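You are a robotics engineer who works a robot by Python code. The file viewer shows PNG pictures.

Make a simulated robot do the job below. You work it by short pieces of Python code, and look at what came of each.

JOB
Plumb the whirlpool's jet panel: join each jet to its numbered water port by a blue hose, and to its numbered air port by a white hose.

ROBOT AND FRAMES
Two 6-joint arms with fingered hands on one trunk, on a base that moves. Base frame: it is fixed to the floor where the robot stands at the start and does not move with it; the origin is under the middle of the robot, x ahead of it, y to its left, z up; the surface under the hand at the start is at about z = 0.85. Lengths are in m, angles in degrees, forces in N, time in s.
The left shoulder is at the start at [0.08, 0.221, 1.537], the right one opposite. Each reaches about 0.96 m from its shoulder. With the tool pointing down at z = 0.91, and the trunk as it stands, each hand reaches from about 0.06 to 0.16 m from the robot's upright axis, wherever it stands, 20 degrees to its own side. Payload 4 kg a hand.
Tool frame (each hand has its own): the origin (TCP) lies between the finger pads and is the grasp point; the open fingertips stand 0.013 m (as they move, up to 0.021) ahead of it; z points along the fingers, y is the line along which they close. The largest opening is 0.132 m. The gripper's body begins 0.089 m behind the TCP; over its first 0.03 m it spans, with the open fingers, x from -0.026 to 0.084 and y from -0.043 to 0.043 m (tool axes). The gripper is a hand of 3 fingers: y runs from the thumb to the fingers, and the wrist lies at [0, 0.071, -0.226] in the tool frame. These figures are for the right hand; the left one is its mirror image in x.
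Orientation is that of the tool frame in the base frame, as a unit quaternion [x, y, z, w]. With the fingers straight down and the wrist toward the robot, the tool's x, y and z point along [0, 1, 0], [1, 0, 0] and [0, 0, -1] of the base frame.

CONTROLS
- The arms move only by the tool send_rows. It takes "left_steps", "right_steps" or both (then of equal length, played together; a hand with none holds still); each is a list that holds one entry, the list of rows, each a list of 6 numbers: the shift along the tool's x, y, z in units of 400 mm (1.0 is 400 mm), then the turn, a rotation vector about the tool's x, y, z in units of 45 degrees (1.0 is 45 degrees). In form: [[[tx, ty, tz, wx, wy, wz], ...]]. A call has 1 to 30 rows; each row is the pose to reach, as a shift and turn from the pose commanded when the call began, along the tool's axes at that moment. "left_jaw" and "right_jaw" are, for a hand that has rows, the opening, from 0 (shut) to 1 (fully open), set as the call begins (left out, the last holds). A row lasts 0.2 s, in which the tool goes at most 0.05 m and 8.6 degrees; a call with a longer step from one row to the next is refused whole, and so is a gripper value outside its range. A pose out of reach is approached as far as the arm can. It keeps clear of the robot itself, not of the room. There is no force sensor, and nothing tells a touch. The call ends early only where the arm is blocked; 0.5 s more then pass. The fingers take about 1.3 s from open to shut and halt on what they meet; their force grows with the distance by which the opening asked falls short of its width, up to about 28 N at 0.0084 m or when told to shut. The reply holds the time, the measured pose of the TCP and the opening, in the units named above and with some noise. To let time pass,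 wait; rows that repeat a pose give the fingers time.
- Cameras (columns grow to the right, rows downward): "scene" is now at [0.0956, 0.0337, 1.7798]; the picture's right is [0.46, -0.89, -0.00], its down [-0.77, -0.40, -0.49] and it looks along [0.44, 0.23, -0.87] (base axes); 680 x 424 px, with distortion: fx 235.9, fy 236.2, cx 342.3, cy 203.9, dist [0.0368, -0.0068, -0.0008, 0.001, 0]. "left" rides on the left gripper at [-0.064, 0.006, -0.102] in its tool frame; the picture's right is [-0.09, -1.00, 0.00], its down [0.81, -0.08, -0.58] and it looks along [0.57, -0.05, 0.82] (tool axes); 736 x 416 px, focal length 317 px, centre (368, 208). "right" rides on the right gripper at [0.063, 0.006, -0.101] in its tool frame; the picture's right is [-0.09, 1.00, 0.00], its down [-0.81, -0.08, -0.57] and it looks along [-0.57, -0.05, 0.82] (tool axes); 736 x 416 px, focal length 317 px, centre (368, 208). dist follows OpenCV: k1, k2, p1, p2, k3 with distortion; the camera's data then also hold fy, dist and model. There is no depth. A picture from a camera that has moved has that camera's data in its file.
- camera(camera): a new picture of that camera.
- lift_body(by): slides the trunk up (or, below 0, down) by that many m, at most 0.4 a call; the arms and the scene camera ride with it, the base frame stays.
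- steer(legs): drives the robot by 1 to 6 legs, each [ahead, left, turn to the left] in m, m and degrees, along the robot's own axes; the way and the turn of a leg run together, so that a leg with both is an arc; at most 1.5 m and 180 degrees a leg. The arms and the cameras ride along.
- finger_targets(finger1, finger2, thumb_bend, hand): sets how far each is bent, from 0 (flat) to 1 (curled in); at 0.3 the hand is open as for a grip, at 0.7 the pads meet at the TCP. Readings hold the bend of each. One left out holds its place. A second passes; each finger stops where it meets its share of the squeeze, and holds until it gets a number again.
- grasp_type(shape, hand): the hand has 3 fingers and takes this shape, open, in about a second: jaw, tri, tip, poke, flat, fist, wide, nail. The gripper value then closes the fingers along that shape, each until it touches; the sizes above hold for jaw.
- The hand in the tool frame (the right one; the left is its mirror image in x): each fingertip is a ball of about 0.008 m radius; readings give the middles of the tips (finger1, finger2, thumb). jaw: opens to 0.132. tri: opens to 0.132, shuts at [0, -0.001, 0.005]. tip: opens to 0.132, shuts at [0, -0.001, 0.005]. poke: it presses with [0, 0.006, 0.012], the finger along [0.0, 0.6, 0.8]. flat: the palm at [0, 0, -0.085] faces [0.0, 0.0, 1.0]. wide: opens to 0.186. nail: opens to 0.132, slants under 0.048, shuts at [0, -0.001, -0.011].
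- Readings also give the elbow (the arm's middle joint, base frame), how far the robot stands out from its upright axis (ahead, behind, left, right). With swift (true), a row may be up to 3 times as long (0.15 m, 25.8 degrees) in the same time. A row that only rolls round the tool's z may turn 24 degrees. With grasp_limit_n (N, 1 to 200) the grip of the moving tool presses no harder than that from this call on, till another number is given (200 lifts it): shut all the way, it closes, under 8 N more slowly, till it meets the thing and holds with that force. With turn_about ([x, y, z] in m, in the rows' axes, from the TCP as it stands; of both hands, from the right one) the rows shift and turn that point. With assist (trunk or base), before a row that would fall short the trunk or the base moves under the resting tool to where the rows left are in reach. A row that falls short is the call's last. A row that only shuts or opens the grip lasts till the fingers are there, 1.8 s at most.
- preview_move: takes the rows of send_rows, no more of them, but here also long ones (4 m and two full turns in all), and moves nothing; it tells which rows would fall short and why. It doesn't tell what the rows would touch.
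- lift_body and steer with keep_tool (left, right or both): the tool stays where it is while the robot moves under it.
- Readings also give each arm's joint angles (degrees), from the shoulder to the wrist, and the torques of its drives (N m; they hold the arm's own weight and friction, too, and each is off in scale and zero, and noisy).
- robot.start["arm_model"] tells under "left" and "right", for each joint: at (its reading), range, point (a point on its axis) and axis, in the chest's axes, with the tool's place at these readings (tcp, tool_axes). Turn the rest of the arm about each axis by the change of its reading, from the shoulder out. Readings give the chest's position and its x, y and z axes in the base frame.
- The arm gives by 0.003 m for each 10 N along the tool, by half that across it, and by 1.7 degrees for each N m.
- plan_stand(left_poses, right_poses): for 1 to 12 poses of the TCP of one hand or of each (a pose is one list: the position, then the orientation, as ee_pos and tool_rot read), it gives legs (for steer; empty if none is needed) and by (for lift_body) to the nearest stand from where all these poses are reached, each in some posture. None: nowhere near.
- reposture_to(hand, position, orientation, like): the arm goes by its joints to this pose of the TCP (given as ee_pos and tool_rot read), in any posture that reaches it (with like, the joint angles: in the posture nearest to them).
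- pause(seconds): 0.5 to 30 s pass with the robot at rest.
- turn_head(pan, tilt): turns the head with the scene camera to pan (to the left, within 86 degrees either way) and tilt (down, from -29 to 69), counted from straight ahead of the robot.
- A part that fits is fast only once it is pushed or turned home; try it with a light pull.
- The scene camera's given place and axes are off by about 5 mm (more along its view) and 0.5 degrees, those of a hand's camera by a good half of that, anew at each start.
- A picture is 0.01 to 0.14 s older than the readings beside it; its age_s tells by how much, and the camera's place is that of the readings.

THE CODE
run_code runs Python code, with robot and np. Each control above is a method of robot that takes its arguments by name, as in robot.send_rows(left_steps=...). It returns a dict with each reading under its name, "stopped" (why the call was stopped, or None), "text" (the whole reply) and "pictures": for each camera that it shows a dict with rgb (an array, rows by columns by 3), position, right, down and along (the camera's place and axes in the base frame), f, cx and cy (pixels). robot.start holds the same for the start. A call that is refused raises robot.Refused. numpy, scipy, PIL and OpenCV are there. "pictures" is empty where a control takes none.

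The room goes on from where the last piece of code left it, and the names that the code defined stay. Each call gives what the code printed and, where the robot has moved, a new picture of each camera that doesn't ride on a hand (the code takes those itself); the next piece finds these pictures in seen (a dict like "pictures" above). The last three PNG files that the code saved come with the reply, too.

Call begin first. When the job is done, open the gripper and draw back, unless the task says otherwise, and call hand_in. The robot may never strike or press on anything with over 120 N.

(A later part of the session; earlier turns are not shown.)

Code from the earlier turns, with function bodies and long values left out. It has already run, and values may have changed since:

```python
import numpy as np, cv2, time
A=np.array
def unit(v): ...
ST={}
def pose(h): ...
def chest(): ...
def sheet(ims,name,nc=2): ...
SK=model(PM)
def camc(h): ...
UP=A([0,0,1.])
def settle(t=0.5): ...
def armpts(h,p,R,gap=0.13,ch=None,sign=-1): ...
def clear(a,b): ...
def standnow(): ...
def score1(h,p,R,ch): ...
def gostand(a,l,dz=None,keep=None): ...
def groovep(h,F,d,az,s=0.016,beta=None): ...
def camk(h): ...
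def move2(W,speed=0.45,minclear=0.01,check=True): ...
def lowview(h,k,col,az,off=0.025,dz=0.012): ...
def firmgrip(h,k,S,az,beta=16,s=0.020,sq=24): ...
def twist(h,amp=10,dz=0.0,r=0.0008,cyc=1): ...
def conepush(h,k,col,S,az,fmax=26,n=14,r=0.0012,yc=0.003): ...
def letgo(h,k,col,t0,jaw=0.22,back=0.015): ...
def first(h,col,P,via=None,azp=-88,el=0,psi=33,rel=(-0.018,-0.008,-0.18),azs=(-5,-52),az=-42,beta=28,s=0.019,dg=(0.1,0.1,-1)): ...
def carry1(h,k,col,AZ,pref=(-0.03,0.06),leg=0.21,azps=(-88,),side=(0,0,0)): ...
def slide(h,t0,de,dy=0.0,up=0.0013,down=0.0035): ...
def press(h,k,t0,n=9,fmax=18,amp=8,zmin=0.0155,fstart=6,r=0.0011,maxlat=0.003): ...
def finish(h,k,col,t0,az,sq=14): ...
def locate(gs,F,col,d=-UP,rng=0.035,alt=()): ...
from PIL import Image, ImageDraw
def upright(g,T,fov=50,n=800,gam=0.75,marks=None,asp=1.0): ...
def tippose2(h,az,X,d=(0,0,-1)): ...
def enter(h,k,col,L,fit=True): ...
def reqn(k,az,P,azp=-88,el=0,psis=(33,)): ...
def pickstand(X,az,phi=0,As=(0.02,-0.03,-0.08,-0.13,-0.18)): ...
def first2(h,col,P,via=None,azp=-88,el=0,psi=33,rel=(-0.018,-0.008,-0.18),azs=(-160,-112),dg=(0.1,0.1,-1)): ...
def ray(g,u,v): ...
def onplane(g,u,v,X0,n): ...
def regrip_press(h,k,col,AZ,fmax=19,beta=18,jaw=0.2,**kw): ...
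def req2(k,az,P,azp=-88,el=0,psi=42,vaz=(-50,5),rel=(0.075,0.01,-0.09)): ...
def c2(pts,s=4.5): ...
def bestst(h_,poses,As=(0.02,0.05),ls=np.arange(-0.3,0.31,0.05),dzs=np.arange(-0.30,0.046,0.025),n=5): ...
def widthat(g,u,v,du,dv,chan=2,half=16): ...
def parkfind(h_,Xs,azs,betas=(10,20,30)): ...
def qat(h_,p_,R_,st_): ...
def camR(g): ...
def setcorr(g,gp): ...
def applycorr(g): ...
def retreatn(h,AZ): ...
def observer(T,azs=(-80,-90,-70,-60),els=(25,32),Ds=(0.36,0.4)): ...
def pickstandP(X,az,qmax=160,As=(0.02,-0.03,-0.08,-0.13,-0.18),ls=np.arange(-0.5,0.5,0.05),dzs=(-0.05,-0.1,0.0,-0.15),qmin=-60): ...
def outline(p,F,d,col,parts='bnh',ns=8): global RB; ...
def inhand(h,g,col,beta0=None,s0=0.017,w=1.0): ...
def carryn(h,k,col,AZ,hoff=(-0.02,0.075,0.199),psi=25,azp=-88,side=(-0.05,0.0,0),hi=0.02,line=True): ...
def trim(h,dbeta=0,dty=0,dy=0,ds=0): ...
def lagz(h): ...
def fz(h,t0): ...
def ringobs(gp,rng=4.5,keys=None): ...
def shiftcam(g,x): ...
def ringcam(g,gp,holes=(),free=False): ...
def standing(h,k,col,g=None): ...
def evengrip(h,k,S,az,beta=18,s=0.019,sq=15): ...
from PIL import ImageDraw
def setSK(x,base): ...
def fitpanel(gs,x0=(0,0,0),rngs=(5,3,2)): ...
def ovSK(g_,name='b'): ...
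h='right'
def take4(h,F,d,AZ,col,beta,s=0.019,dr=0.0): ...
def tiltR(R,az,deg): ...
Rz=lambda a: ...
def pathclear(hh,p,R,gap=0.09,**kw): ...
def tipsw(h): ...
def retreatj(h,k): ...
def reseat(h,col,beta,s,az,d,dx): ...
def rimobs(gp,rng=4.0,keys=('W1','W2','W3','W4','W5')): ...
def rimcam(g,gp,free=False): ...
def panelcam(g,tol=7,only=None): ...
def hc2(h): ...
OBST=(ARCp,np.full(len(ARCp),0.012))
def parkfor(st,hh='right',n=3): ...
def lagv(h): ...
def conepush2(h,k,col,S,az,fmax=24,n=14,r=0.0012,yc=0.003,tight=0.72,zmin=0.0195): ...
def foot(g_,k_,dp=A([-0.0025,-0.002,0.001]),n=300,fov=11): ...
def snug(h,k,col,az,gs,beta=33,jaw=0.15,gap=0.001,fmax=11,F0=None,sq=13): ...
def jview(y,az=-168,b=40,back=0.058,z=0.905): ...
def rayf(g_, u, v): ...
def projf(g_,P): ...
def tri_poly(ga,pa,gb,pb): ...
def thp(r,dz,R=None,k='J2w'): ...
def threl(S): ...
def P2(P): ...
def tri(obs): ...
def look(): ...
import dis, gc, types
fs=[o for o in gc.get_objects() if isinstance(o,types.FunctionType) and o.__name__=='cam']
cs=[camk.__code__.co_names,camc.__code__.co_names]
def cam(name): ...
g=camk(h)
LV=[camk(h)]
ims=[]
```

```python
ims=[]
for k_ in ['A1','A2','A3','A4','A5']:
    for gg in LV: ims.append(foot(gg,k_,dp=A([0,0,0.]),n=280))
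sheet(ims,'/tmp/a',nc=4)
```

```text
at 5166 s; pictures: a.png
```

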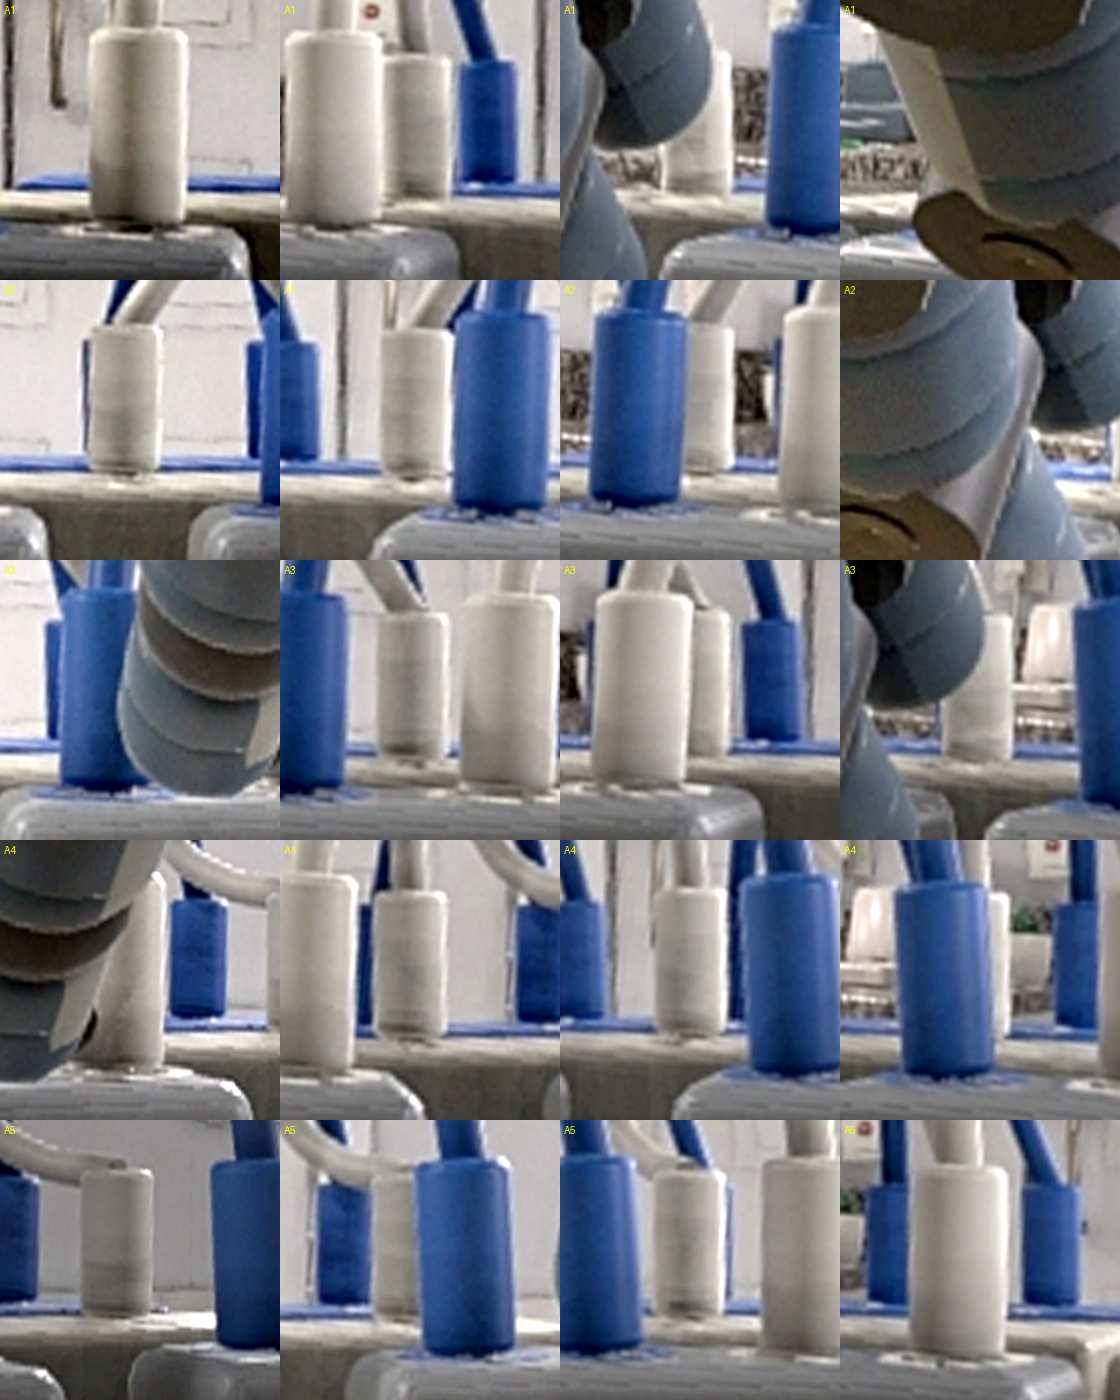

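```python
import cv2
def rect(g_,P0,P1,ext=0.025,z0=-0.015,z1=0.035,res=10000):
    ex=unit(P1-P0); L=np.linalg.norm(P1-P0); s=np.arange(-ext,L+ext,1/res); z=np.arange(z1,z0,-1/res)
    P=P0+s[None,:,None]*ex+z[:,None,None]*UP; q=P-A(g_['position']); d=q@A(g_['along'])
    uu=g_['cx']+g_['f']*(q@A(g_['right']))/d; vv=g_['cy']+g_['f']*(q@A(g_['down']))/d
    return cv2.remap(np.ascontiguousarray(g_['rgb']),uu.astype('f4'),vv.astype('f4'),cv2.INTER_CUBIC)
ims=[]
for gg in LV[:3]:
    a=rect(gg,SK['A1'],SK['A5'],res=8000).astype(float); a=np.clip((a/170)**0.9*255,0,255).astype(np.uint8); im=Image.fromarray(a); d=ImageDraw.Draw(im)
    for z in (0,26): d.line([(0,(35-z)*8),(im.size[0],(35-z)*8)],fill=(255,0,0),width=1)
    ims.append(im)
sheet(ims,'/tmp/a',nc=1)
```

```text
at 5166 s; pictures: a.png
```

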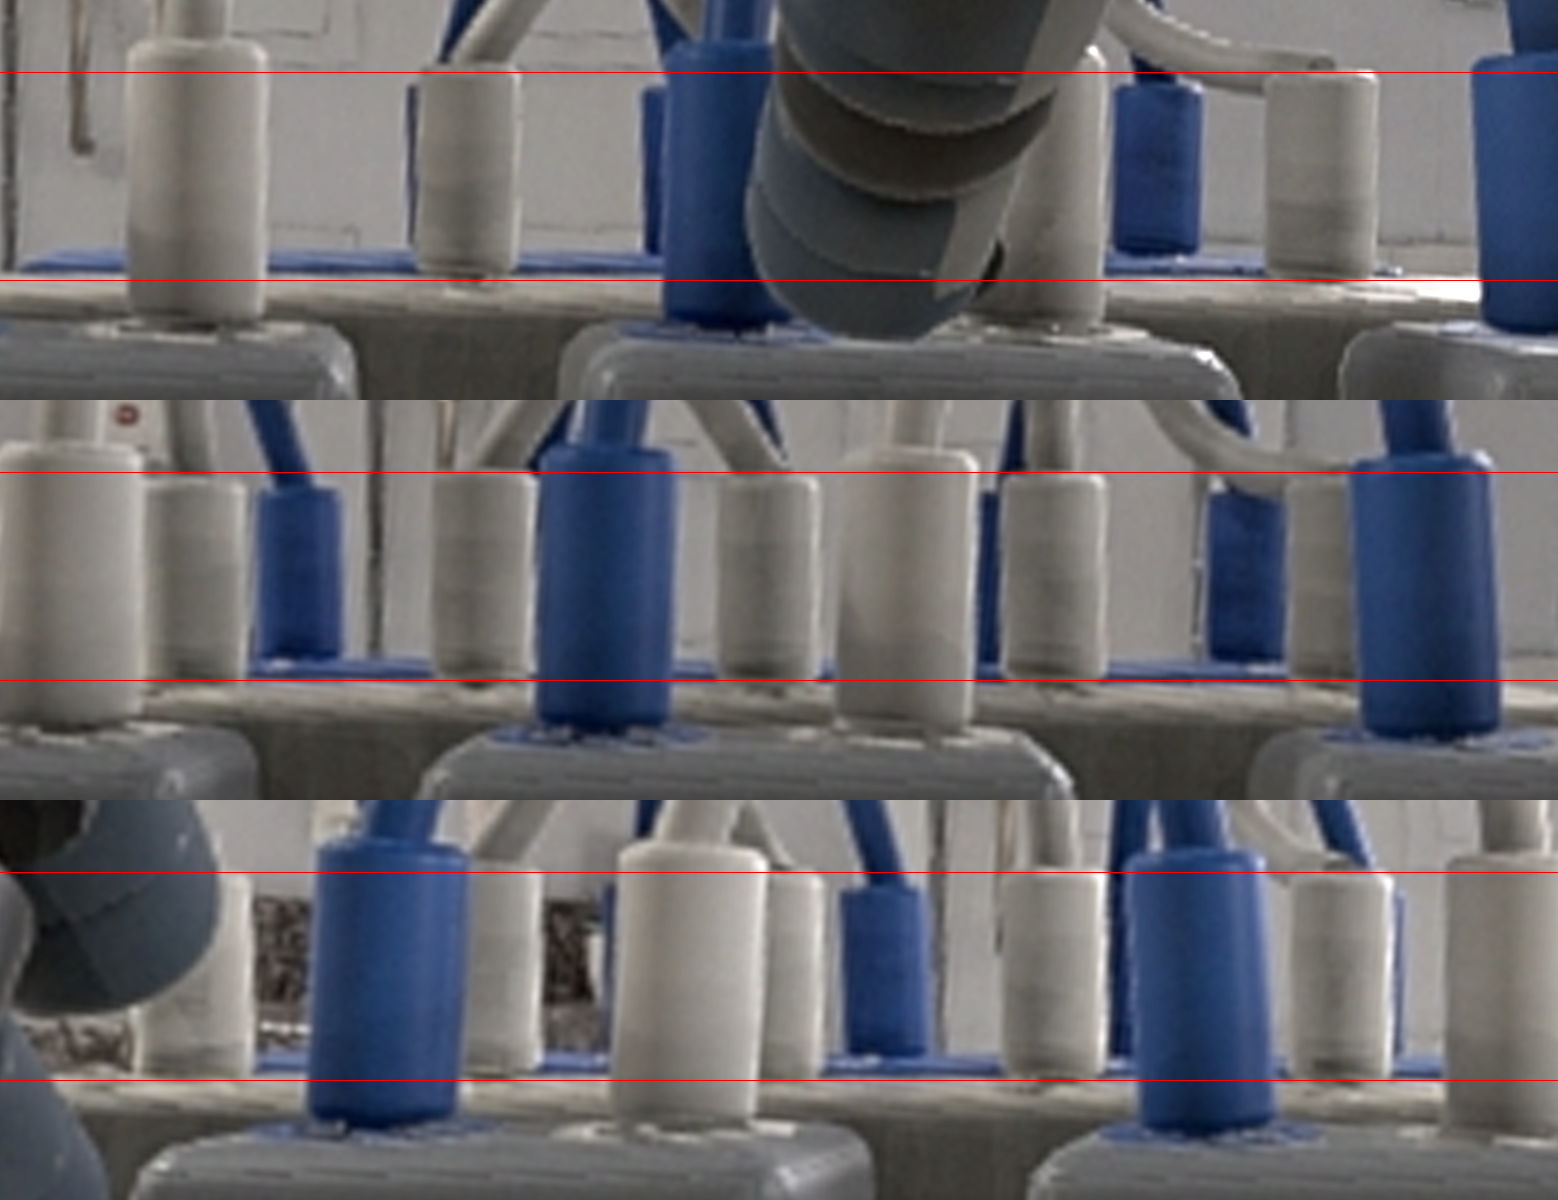

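```python
OV=[]
move2({h:jview(-0.25,az=-165,b=48,back=0.11,z=0.93)},speed=0.35); settle(0.5)
for y,az_,b,back,z in [(-0.20,-160,40,0.14,1.0),(-0.10,-172,40,0.13,1.0),(-0.10,-172,22,0.11,1.10)]:
    p,R=jview(y,az=az_,b=b,back=back,z=z); sc=score1(h,p,R,chest()); cl=clear(armpts(h,p,R,0.132),OBST); print(round(sc,1),round(cl,3))
    if sc<2 or cl<0.05: continue
    move2({h:(p,R)},speed=0.4); settle(0.9); OV.append(camk(h))
for i,gg in enumerate(OV):
    a=gg['rgb'][::-1,::-1].astype(float); a=np.clip((a/200)**0.8*255,0,255).astype(np.uint8)
    Image.fromarray(a).crop((170,30,570,380)).resize((1400,1225),Image.BICUBIC).save('/tmp/%s.png'%'abc'[i])
```

```text
3.8 0.102
6.3 0.098
-10.7 0.1
at 5174 s; pictures: scene, a.png, b.png
```

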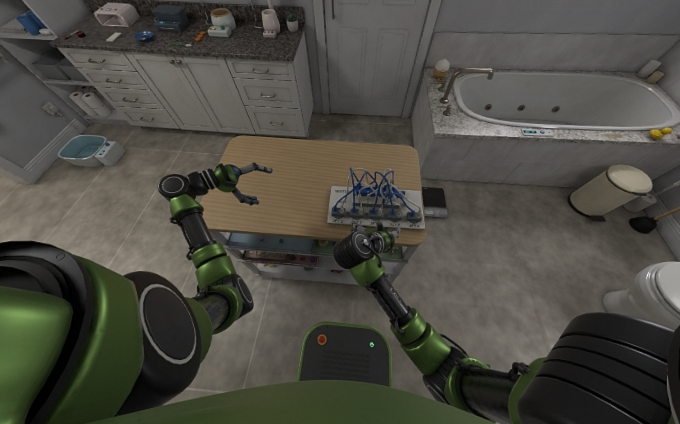

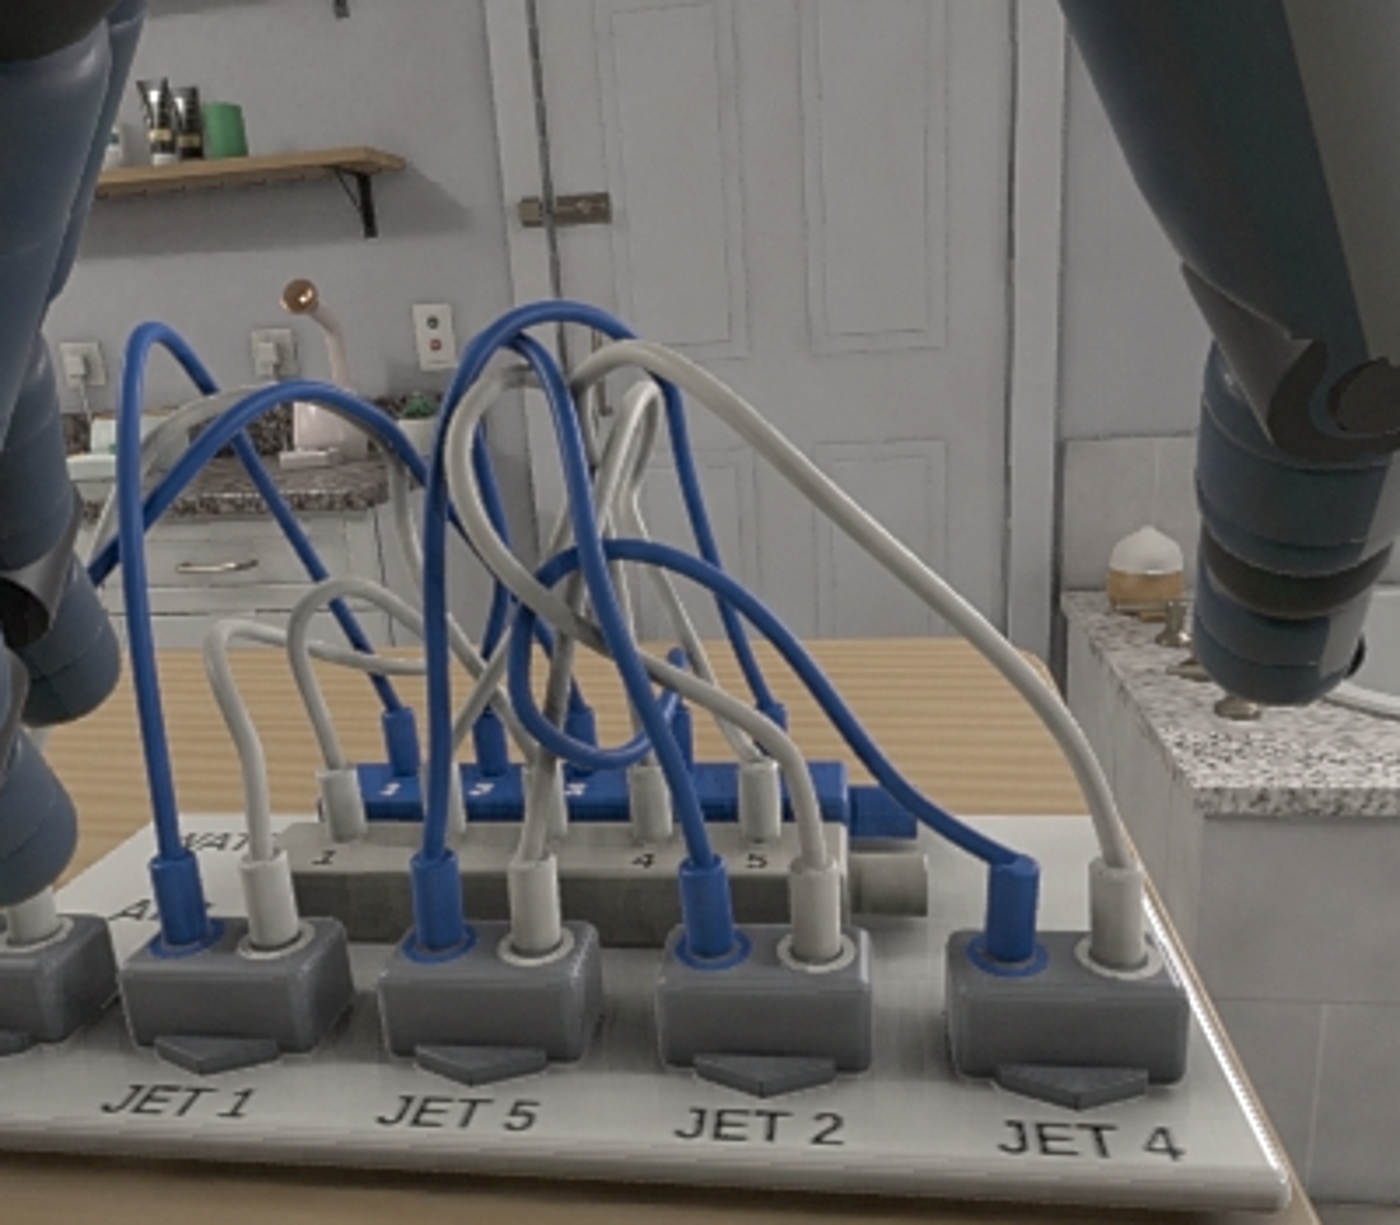

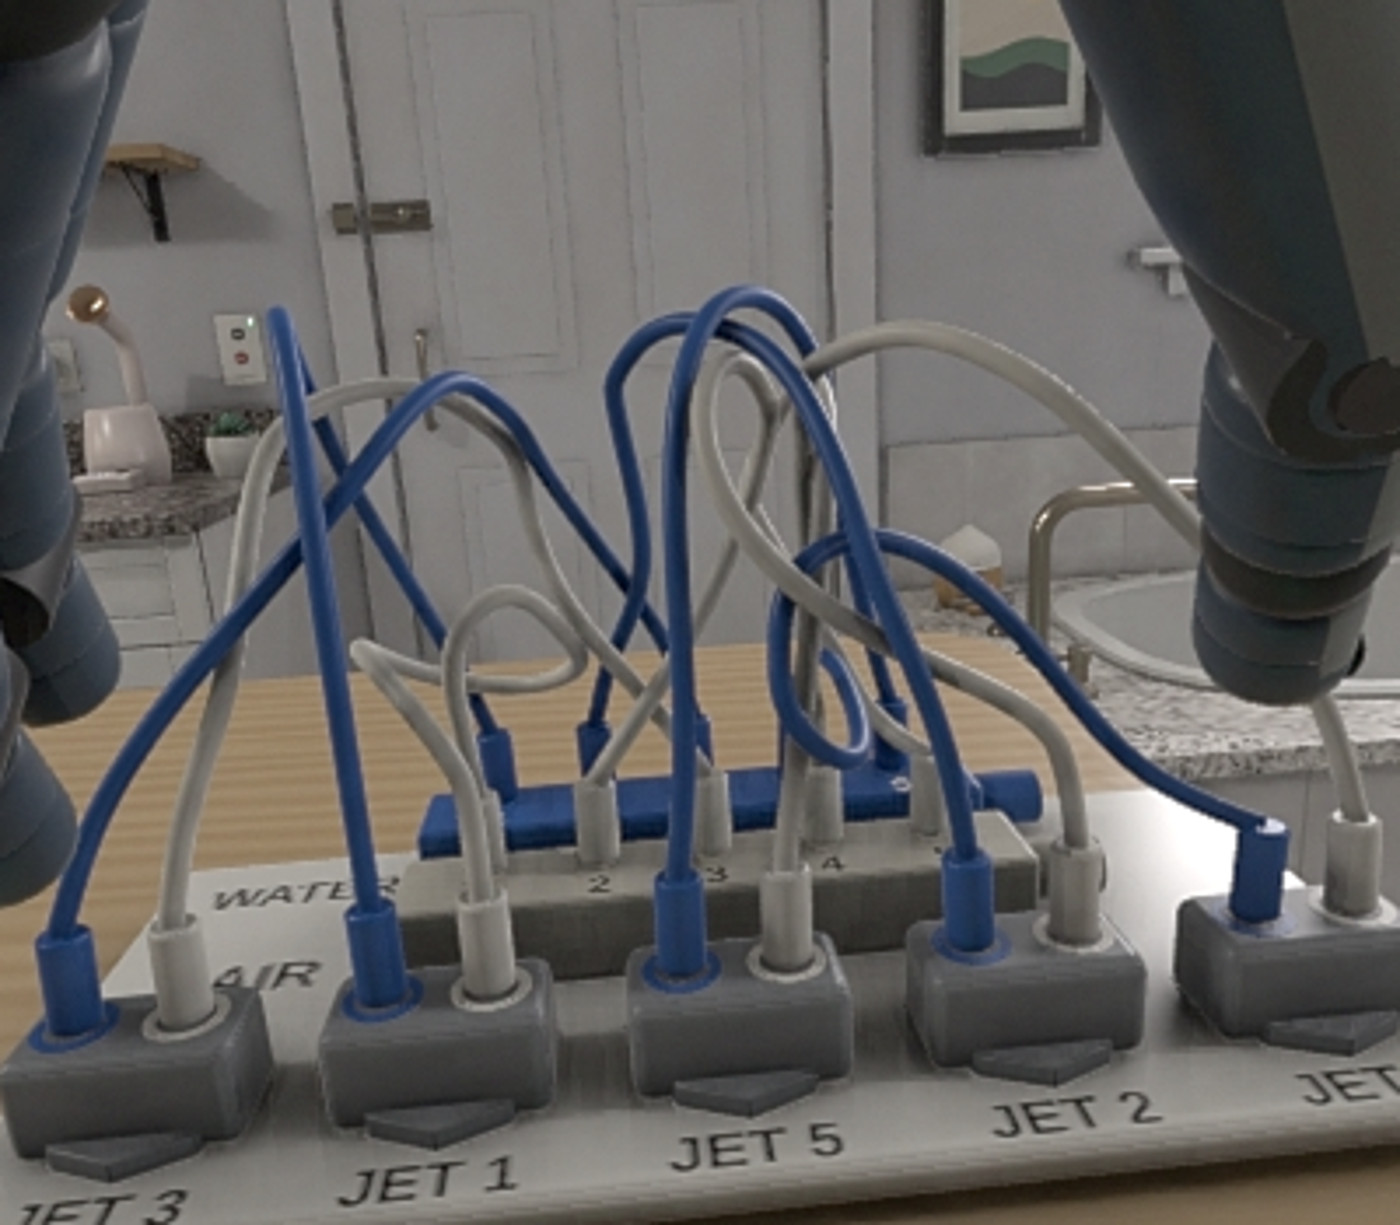

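```python
g0=camk(h); settle(10); g1=camk(h)
d=np.abs(cv2.GaussianBlur(g0['rgb'].astype('f4'),(0,0),1.2)-cv2.GaussianBlur(g1['rgb'].astype('f4'),(0,0),1.2)).mean(2); print('diff max',d[20:400,170:570].max().round(1),'p99.9',np.percentile(d[20:400,170:570],99.9).round(1))
p,R=groovep(h,A((0.29,-0.38,1.05)),-UP,-130,beta=30); print(round(score1(h,p,R,chest()),1),pathclear(h,p,R,gap=0.132))
if score1(h,p,R,chest())>2: move2({h:[jview(-0.25,az=-155,b=38,back=0.15,z=1.01),(p,R)]},speed=0.45); settle(0.6)
gostand(*standnow()[:2],0.04); settle(1)
print(pose('right')[0],pose('left')[0],ST['right_finger_gap'],ST['left_finger_gap'])
s=cam('scene'); Image.fromarray(s['rgb']).crop((170,110,510,290)).resize((1530,810),Image.BICUBIC).save('/tmp/a.png')
g=camk(h); Image.fromarray(g['rgb'][::-1,::-1]).resize((1472,832)).save('/tmp/b.png')
```

```text
diff max 11.0 p99.9 7.1
9.9 (7, 7, array([  35.,  -14.,  137.,   14.,  -76., -154.]), np.float64(0.105))
stand [-0.174 -0.077  0.037  7.3  ]
[ 0.2889 -0.3817  1.1637] [0.3521 0.3106 1.1619] 0.1312 0.1062
at 5192 s; pictures: scene, a.png, b.png
```

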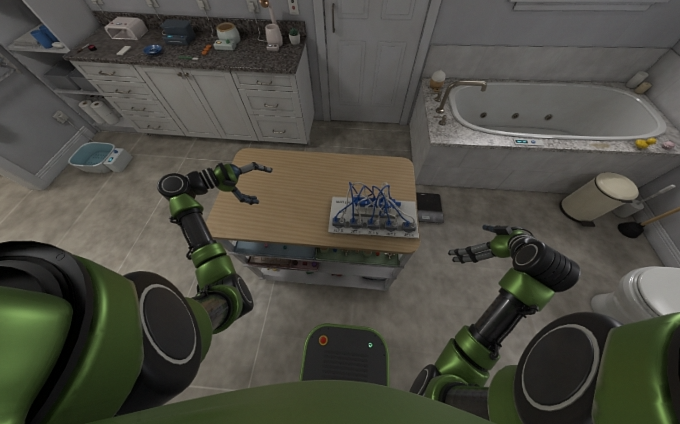

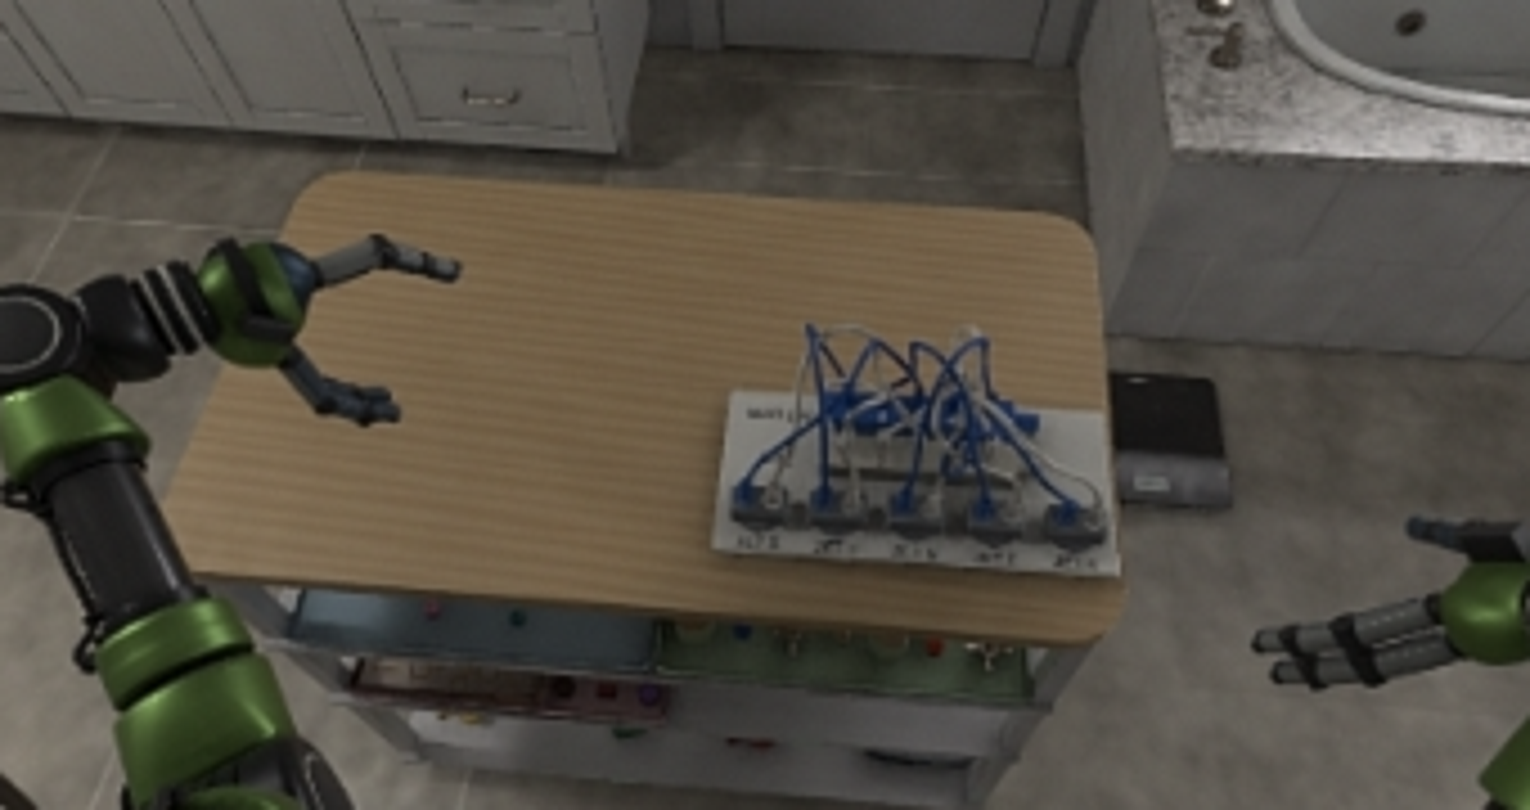

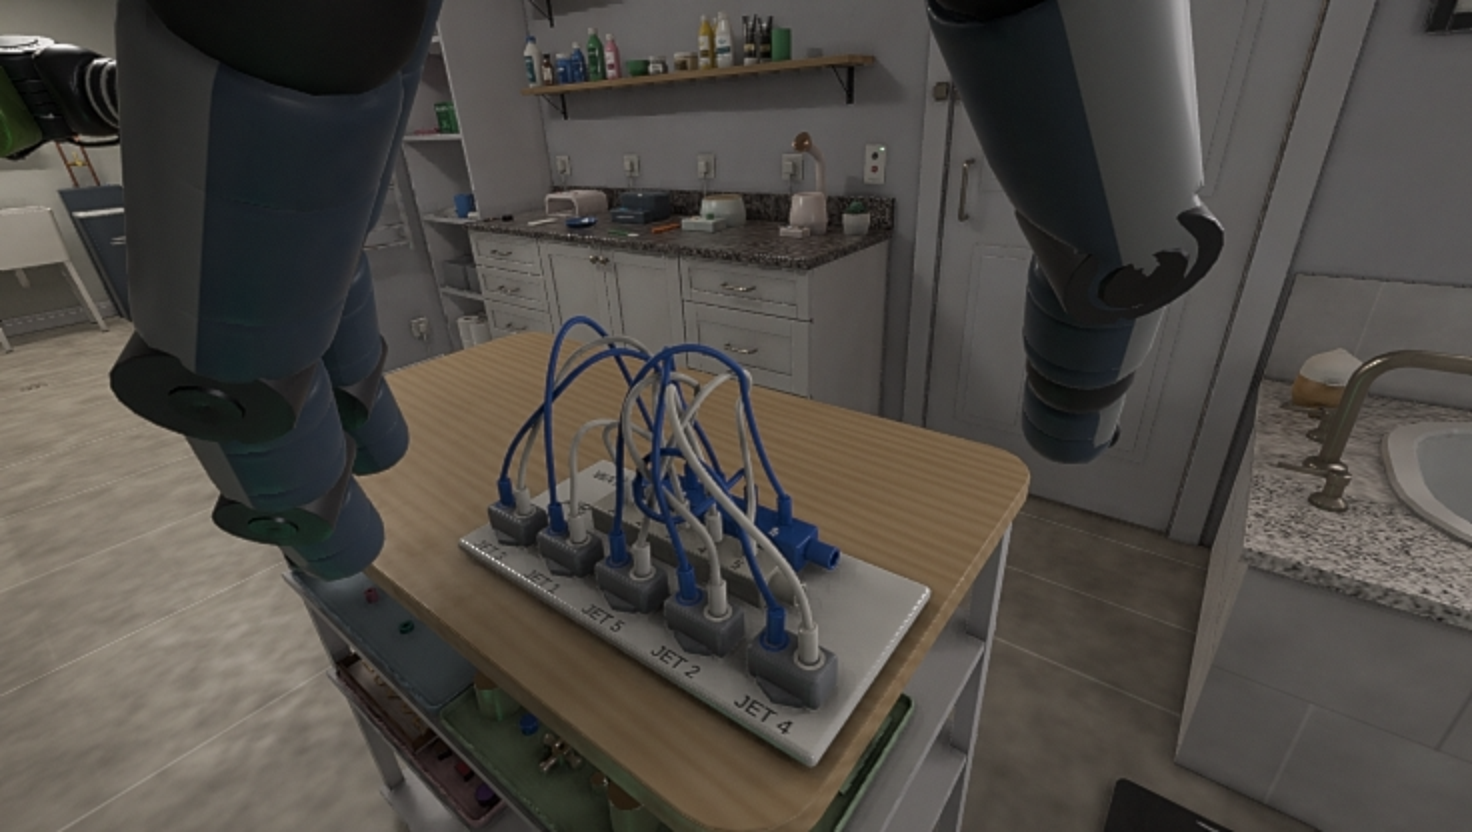

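Request:
hand_in()

```text
Handed in.
```

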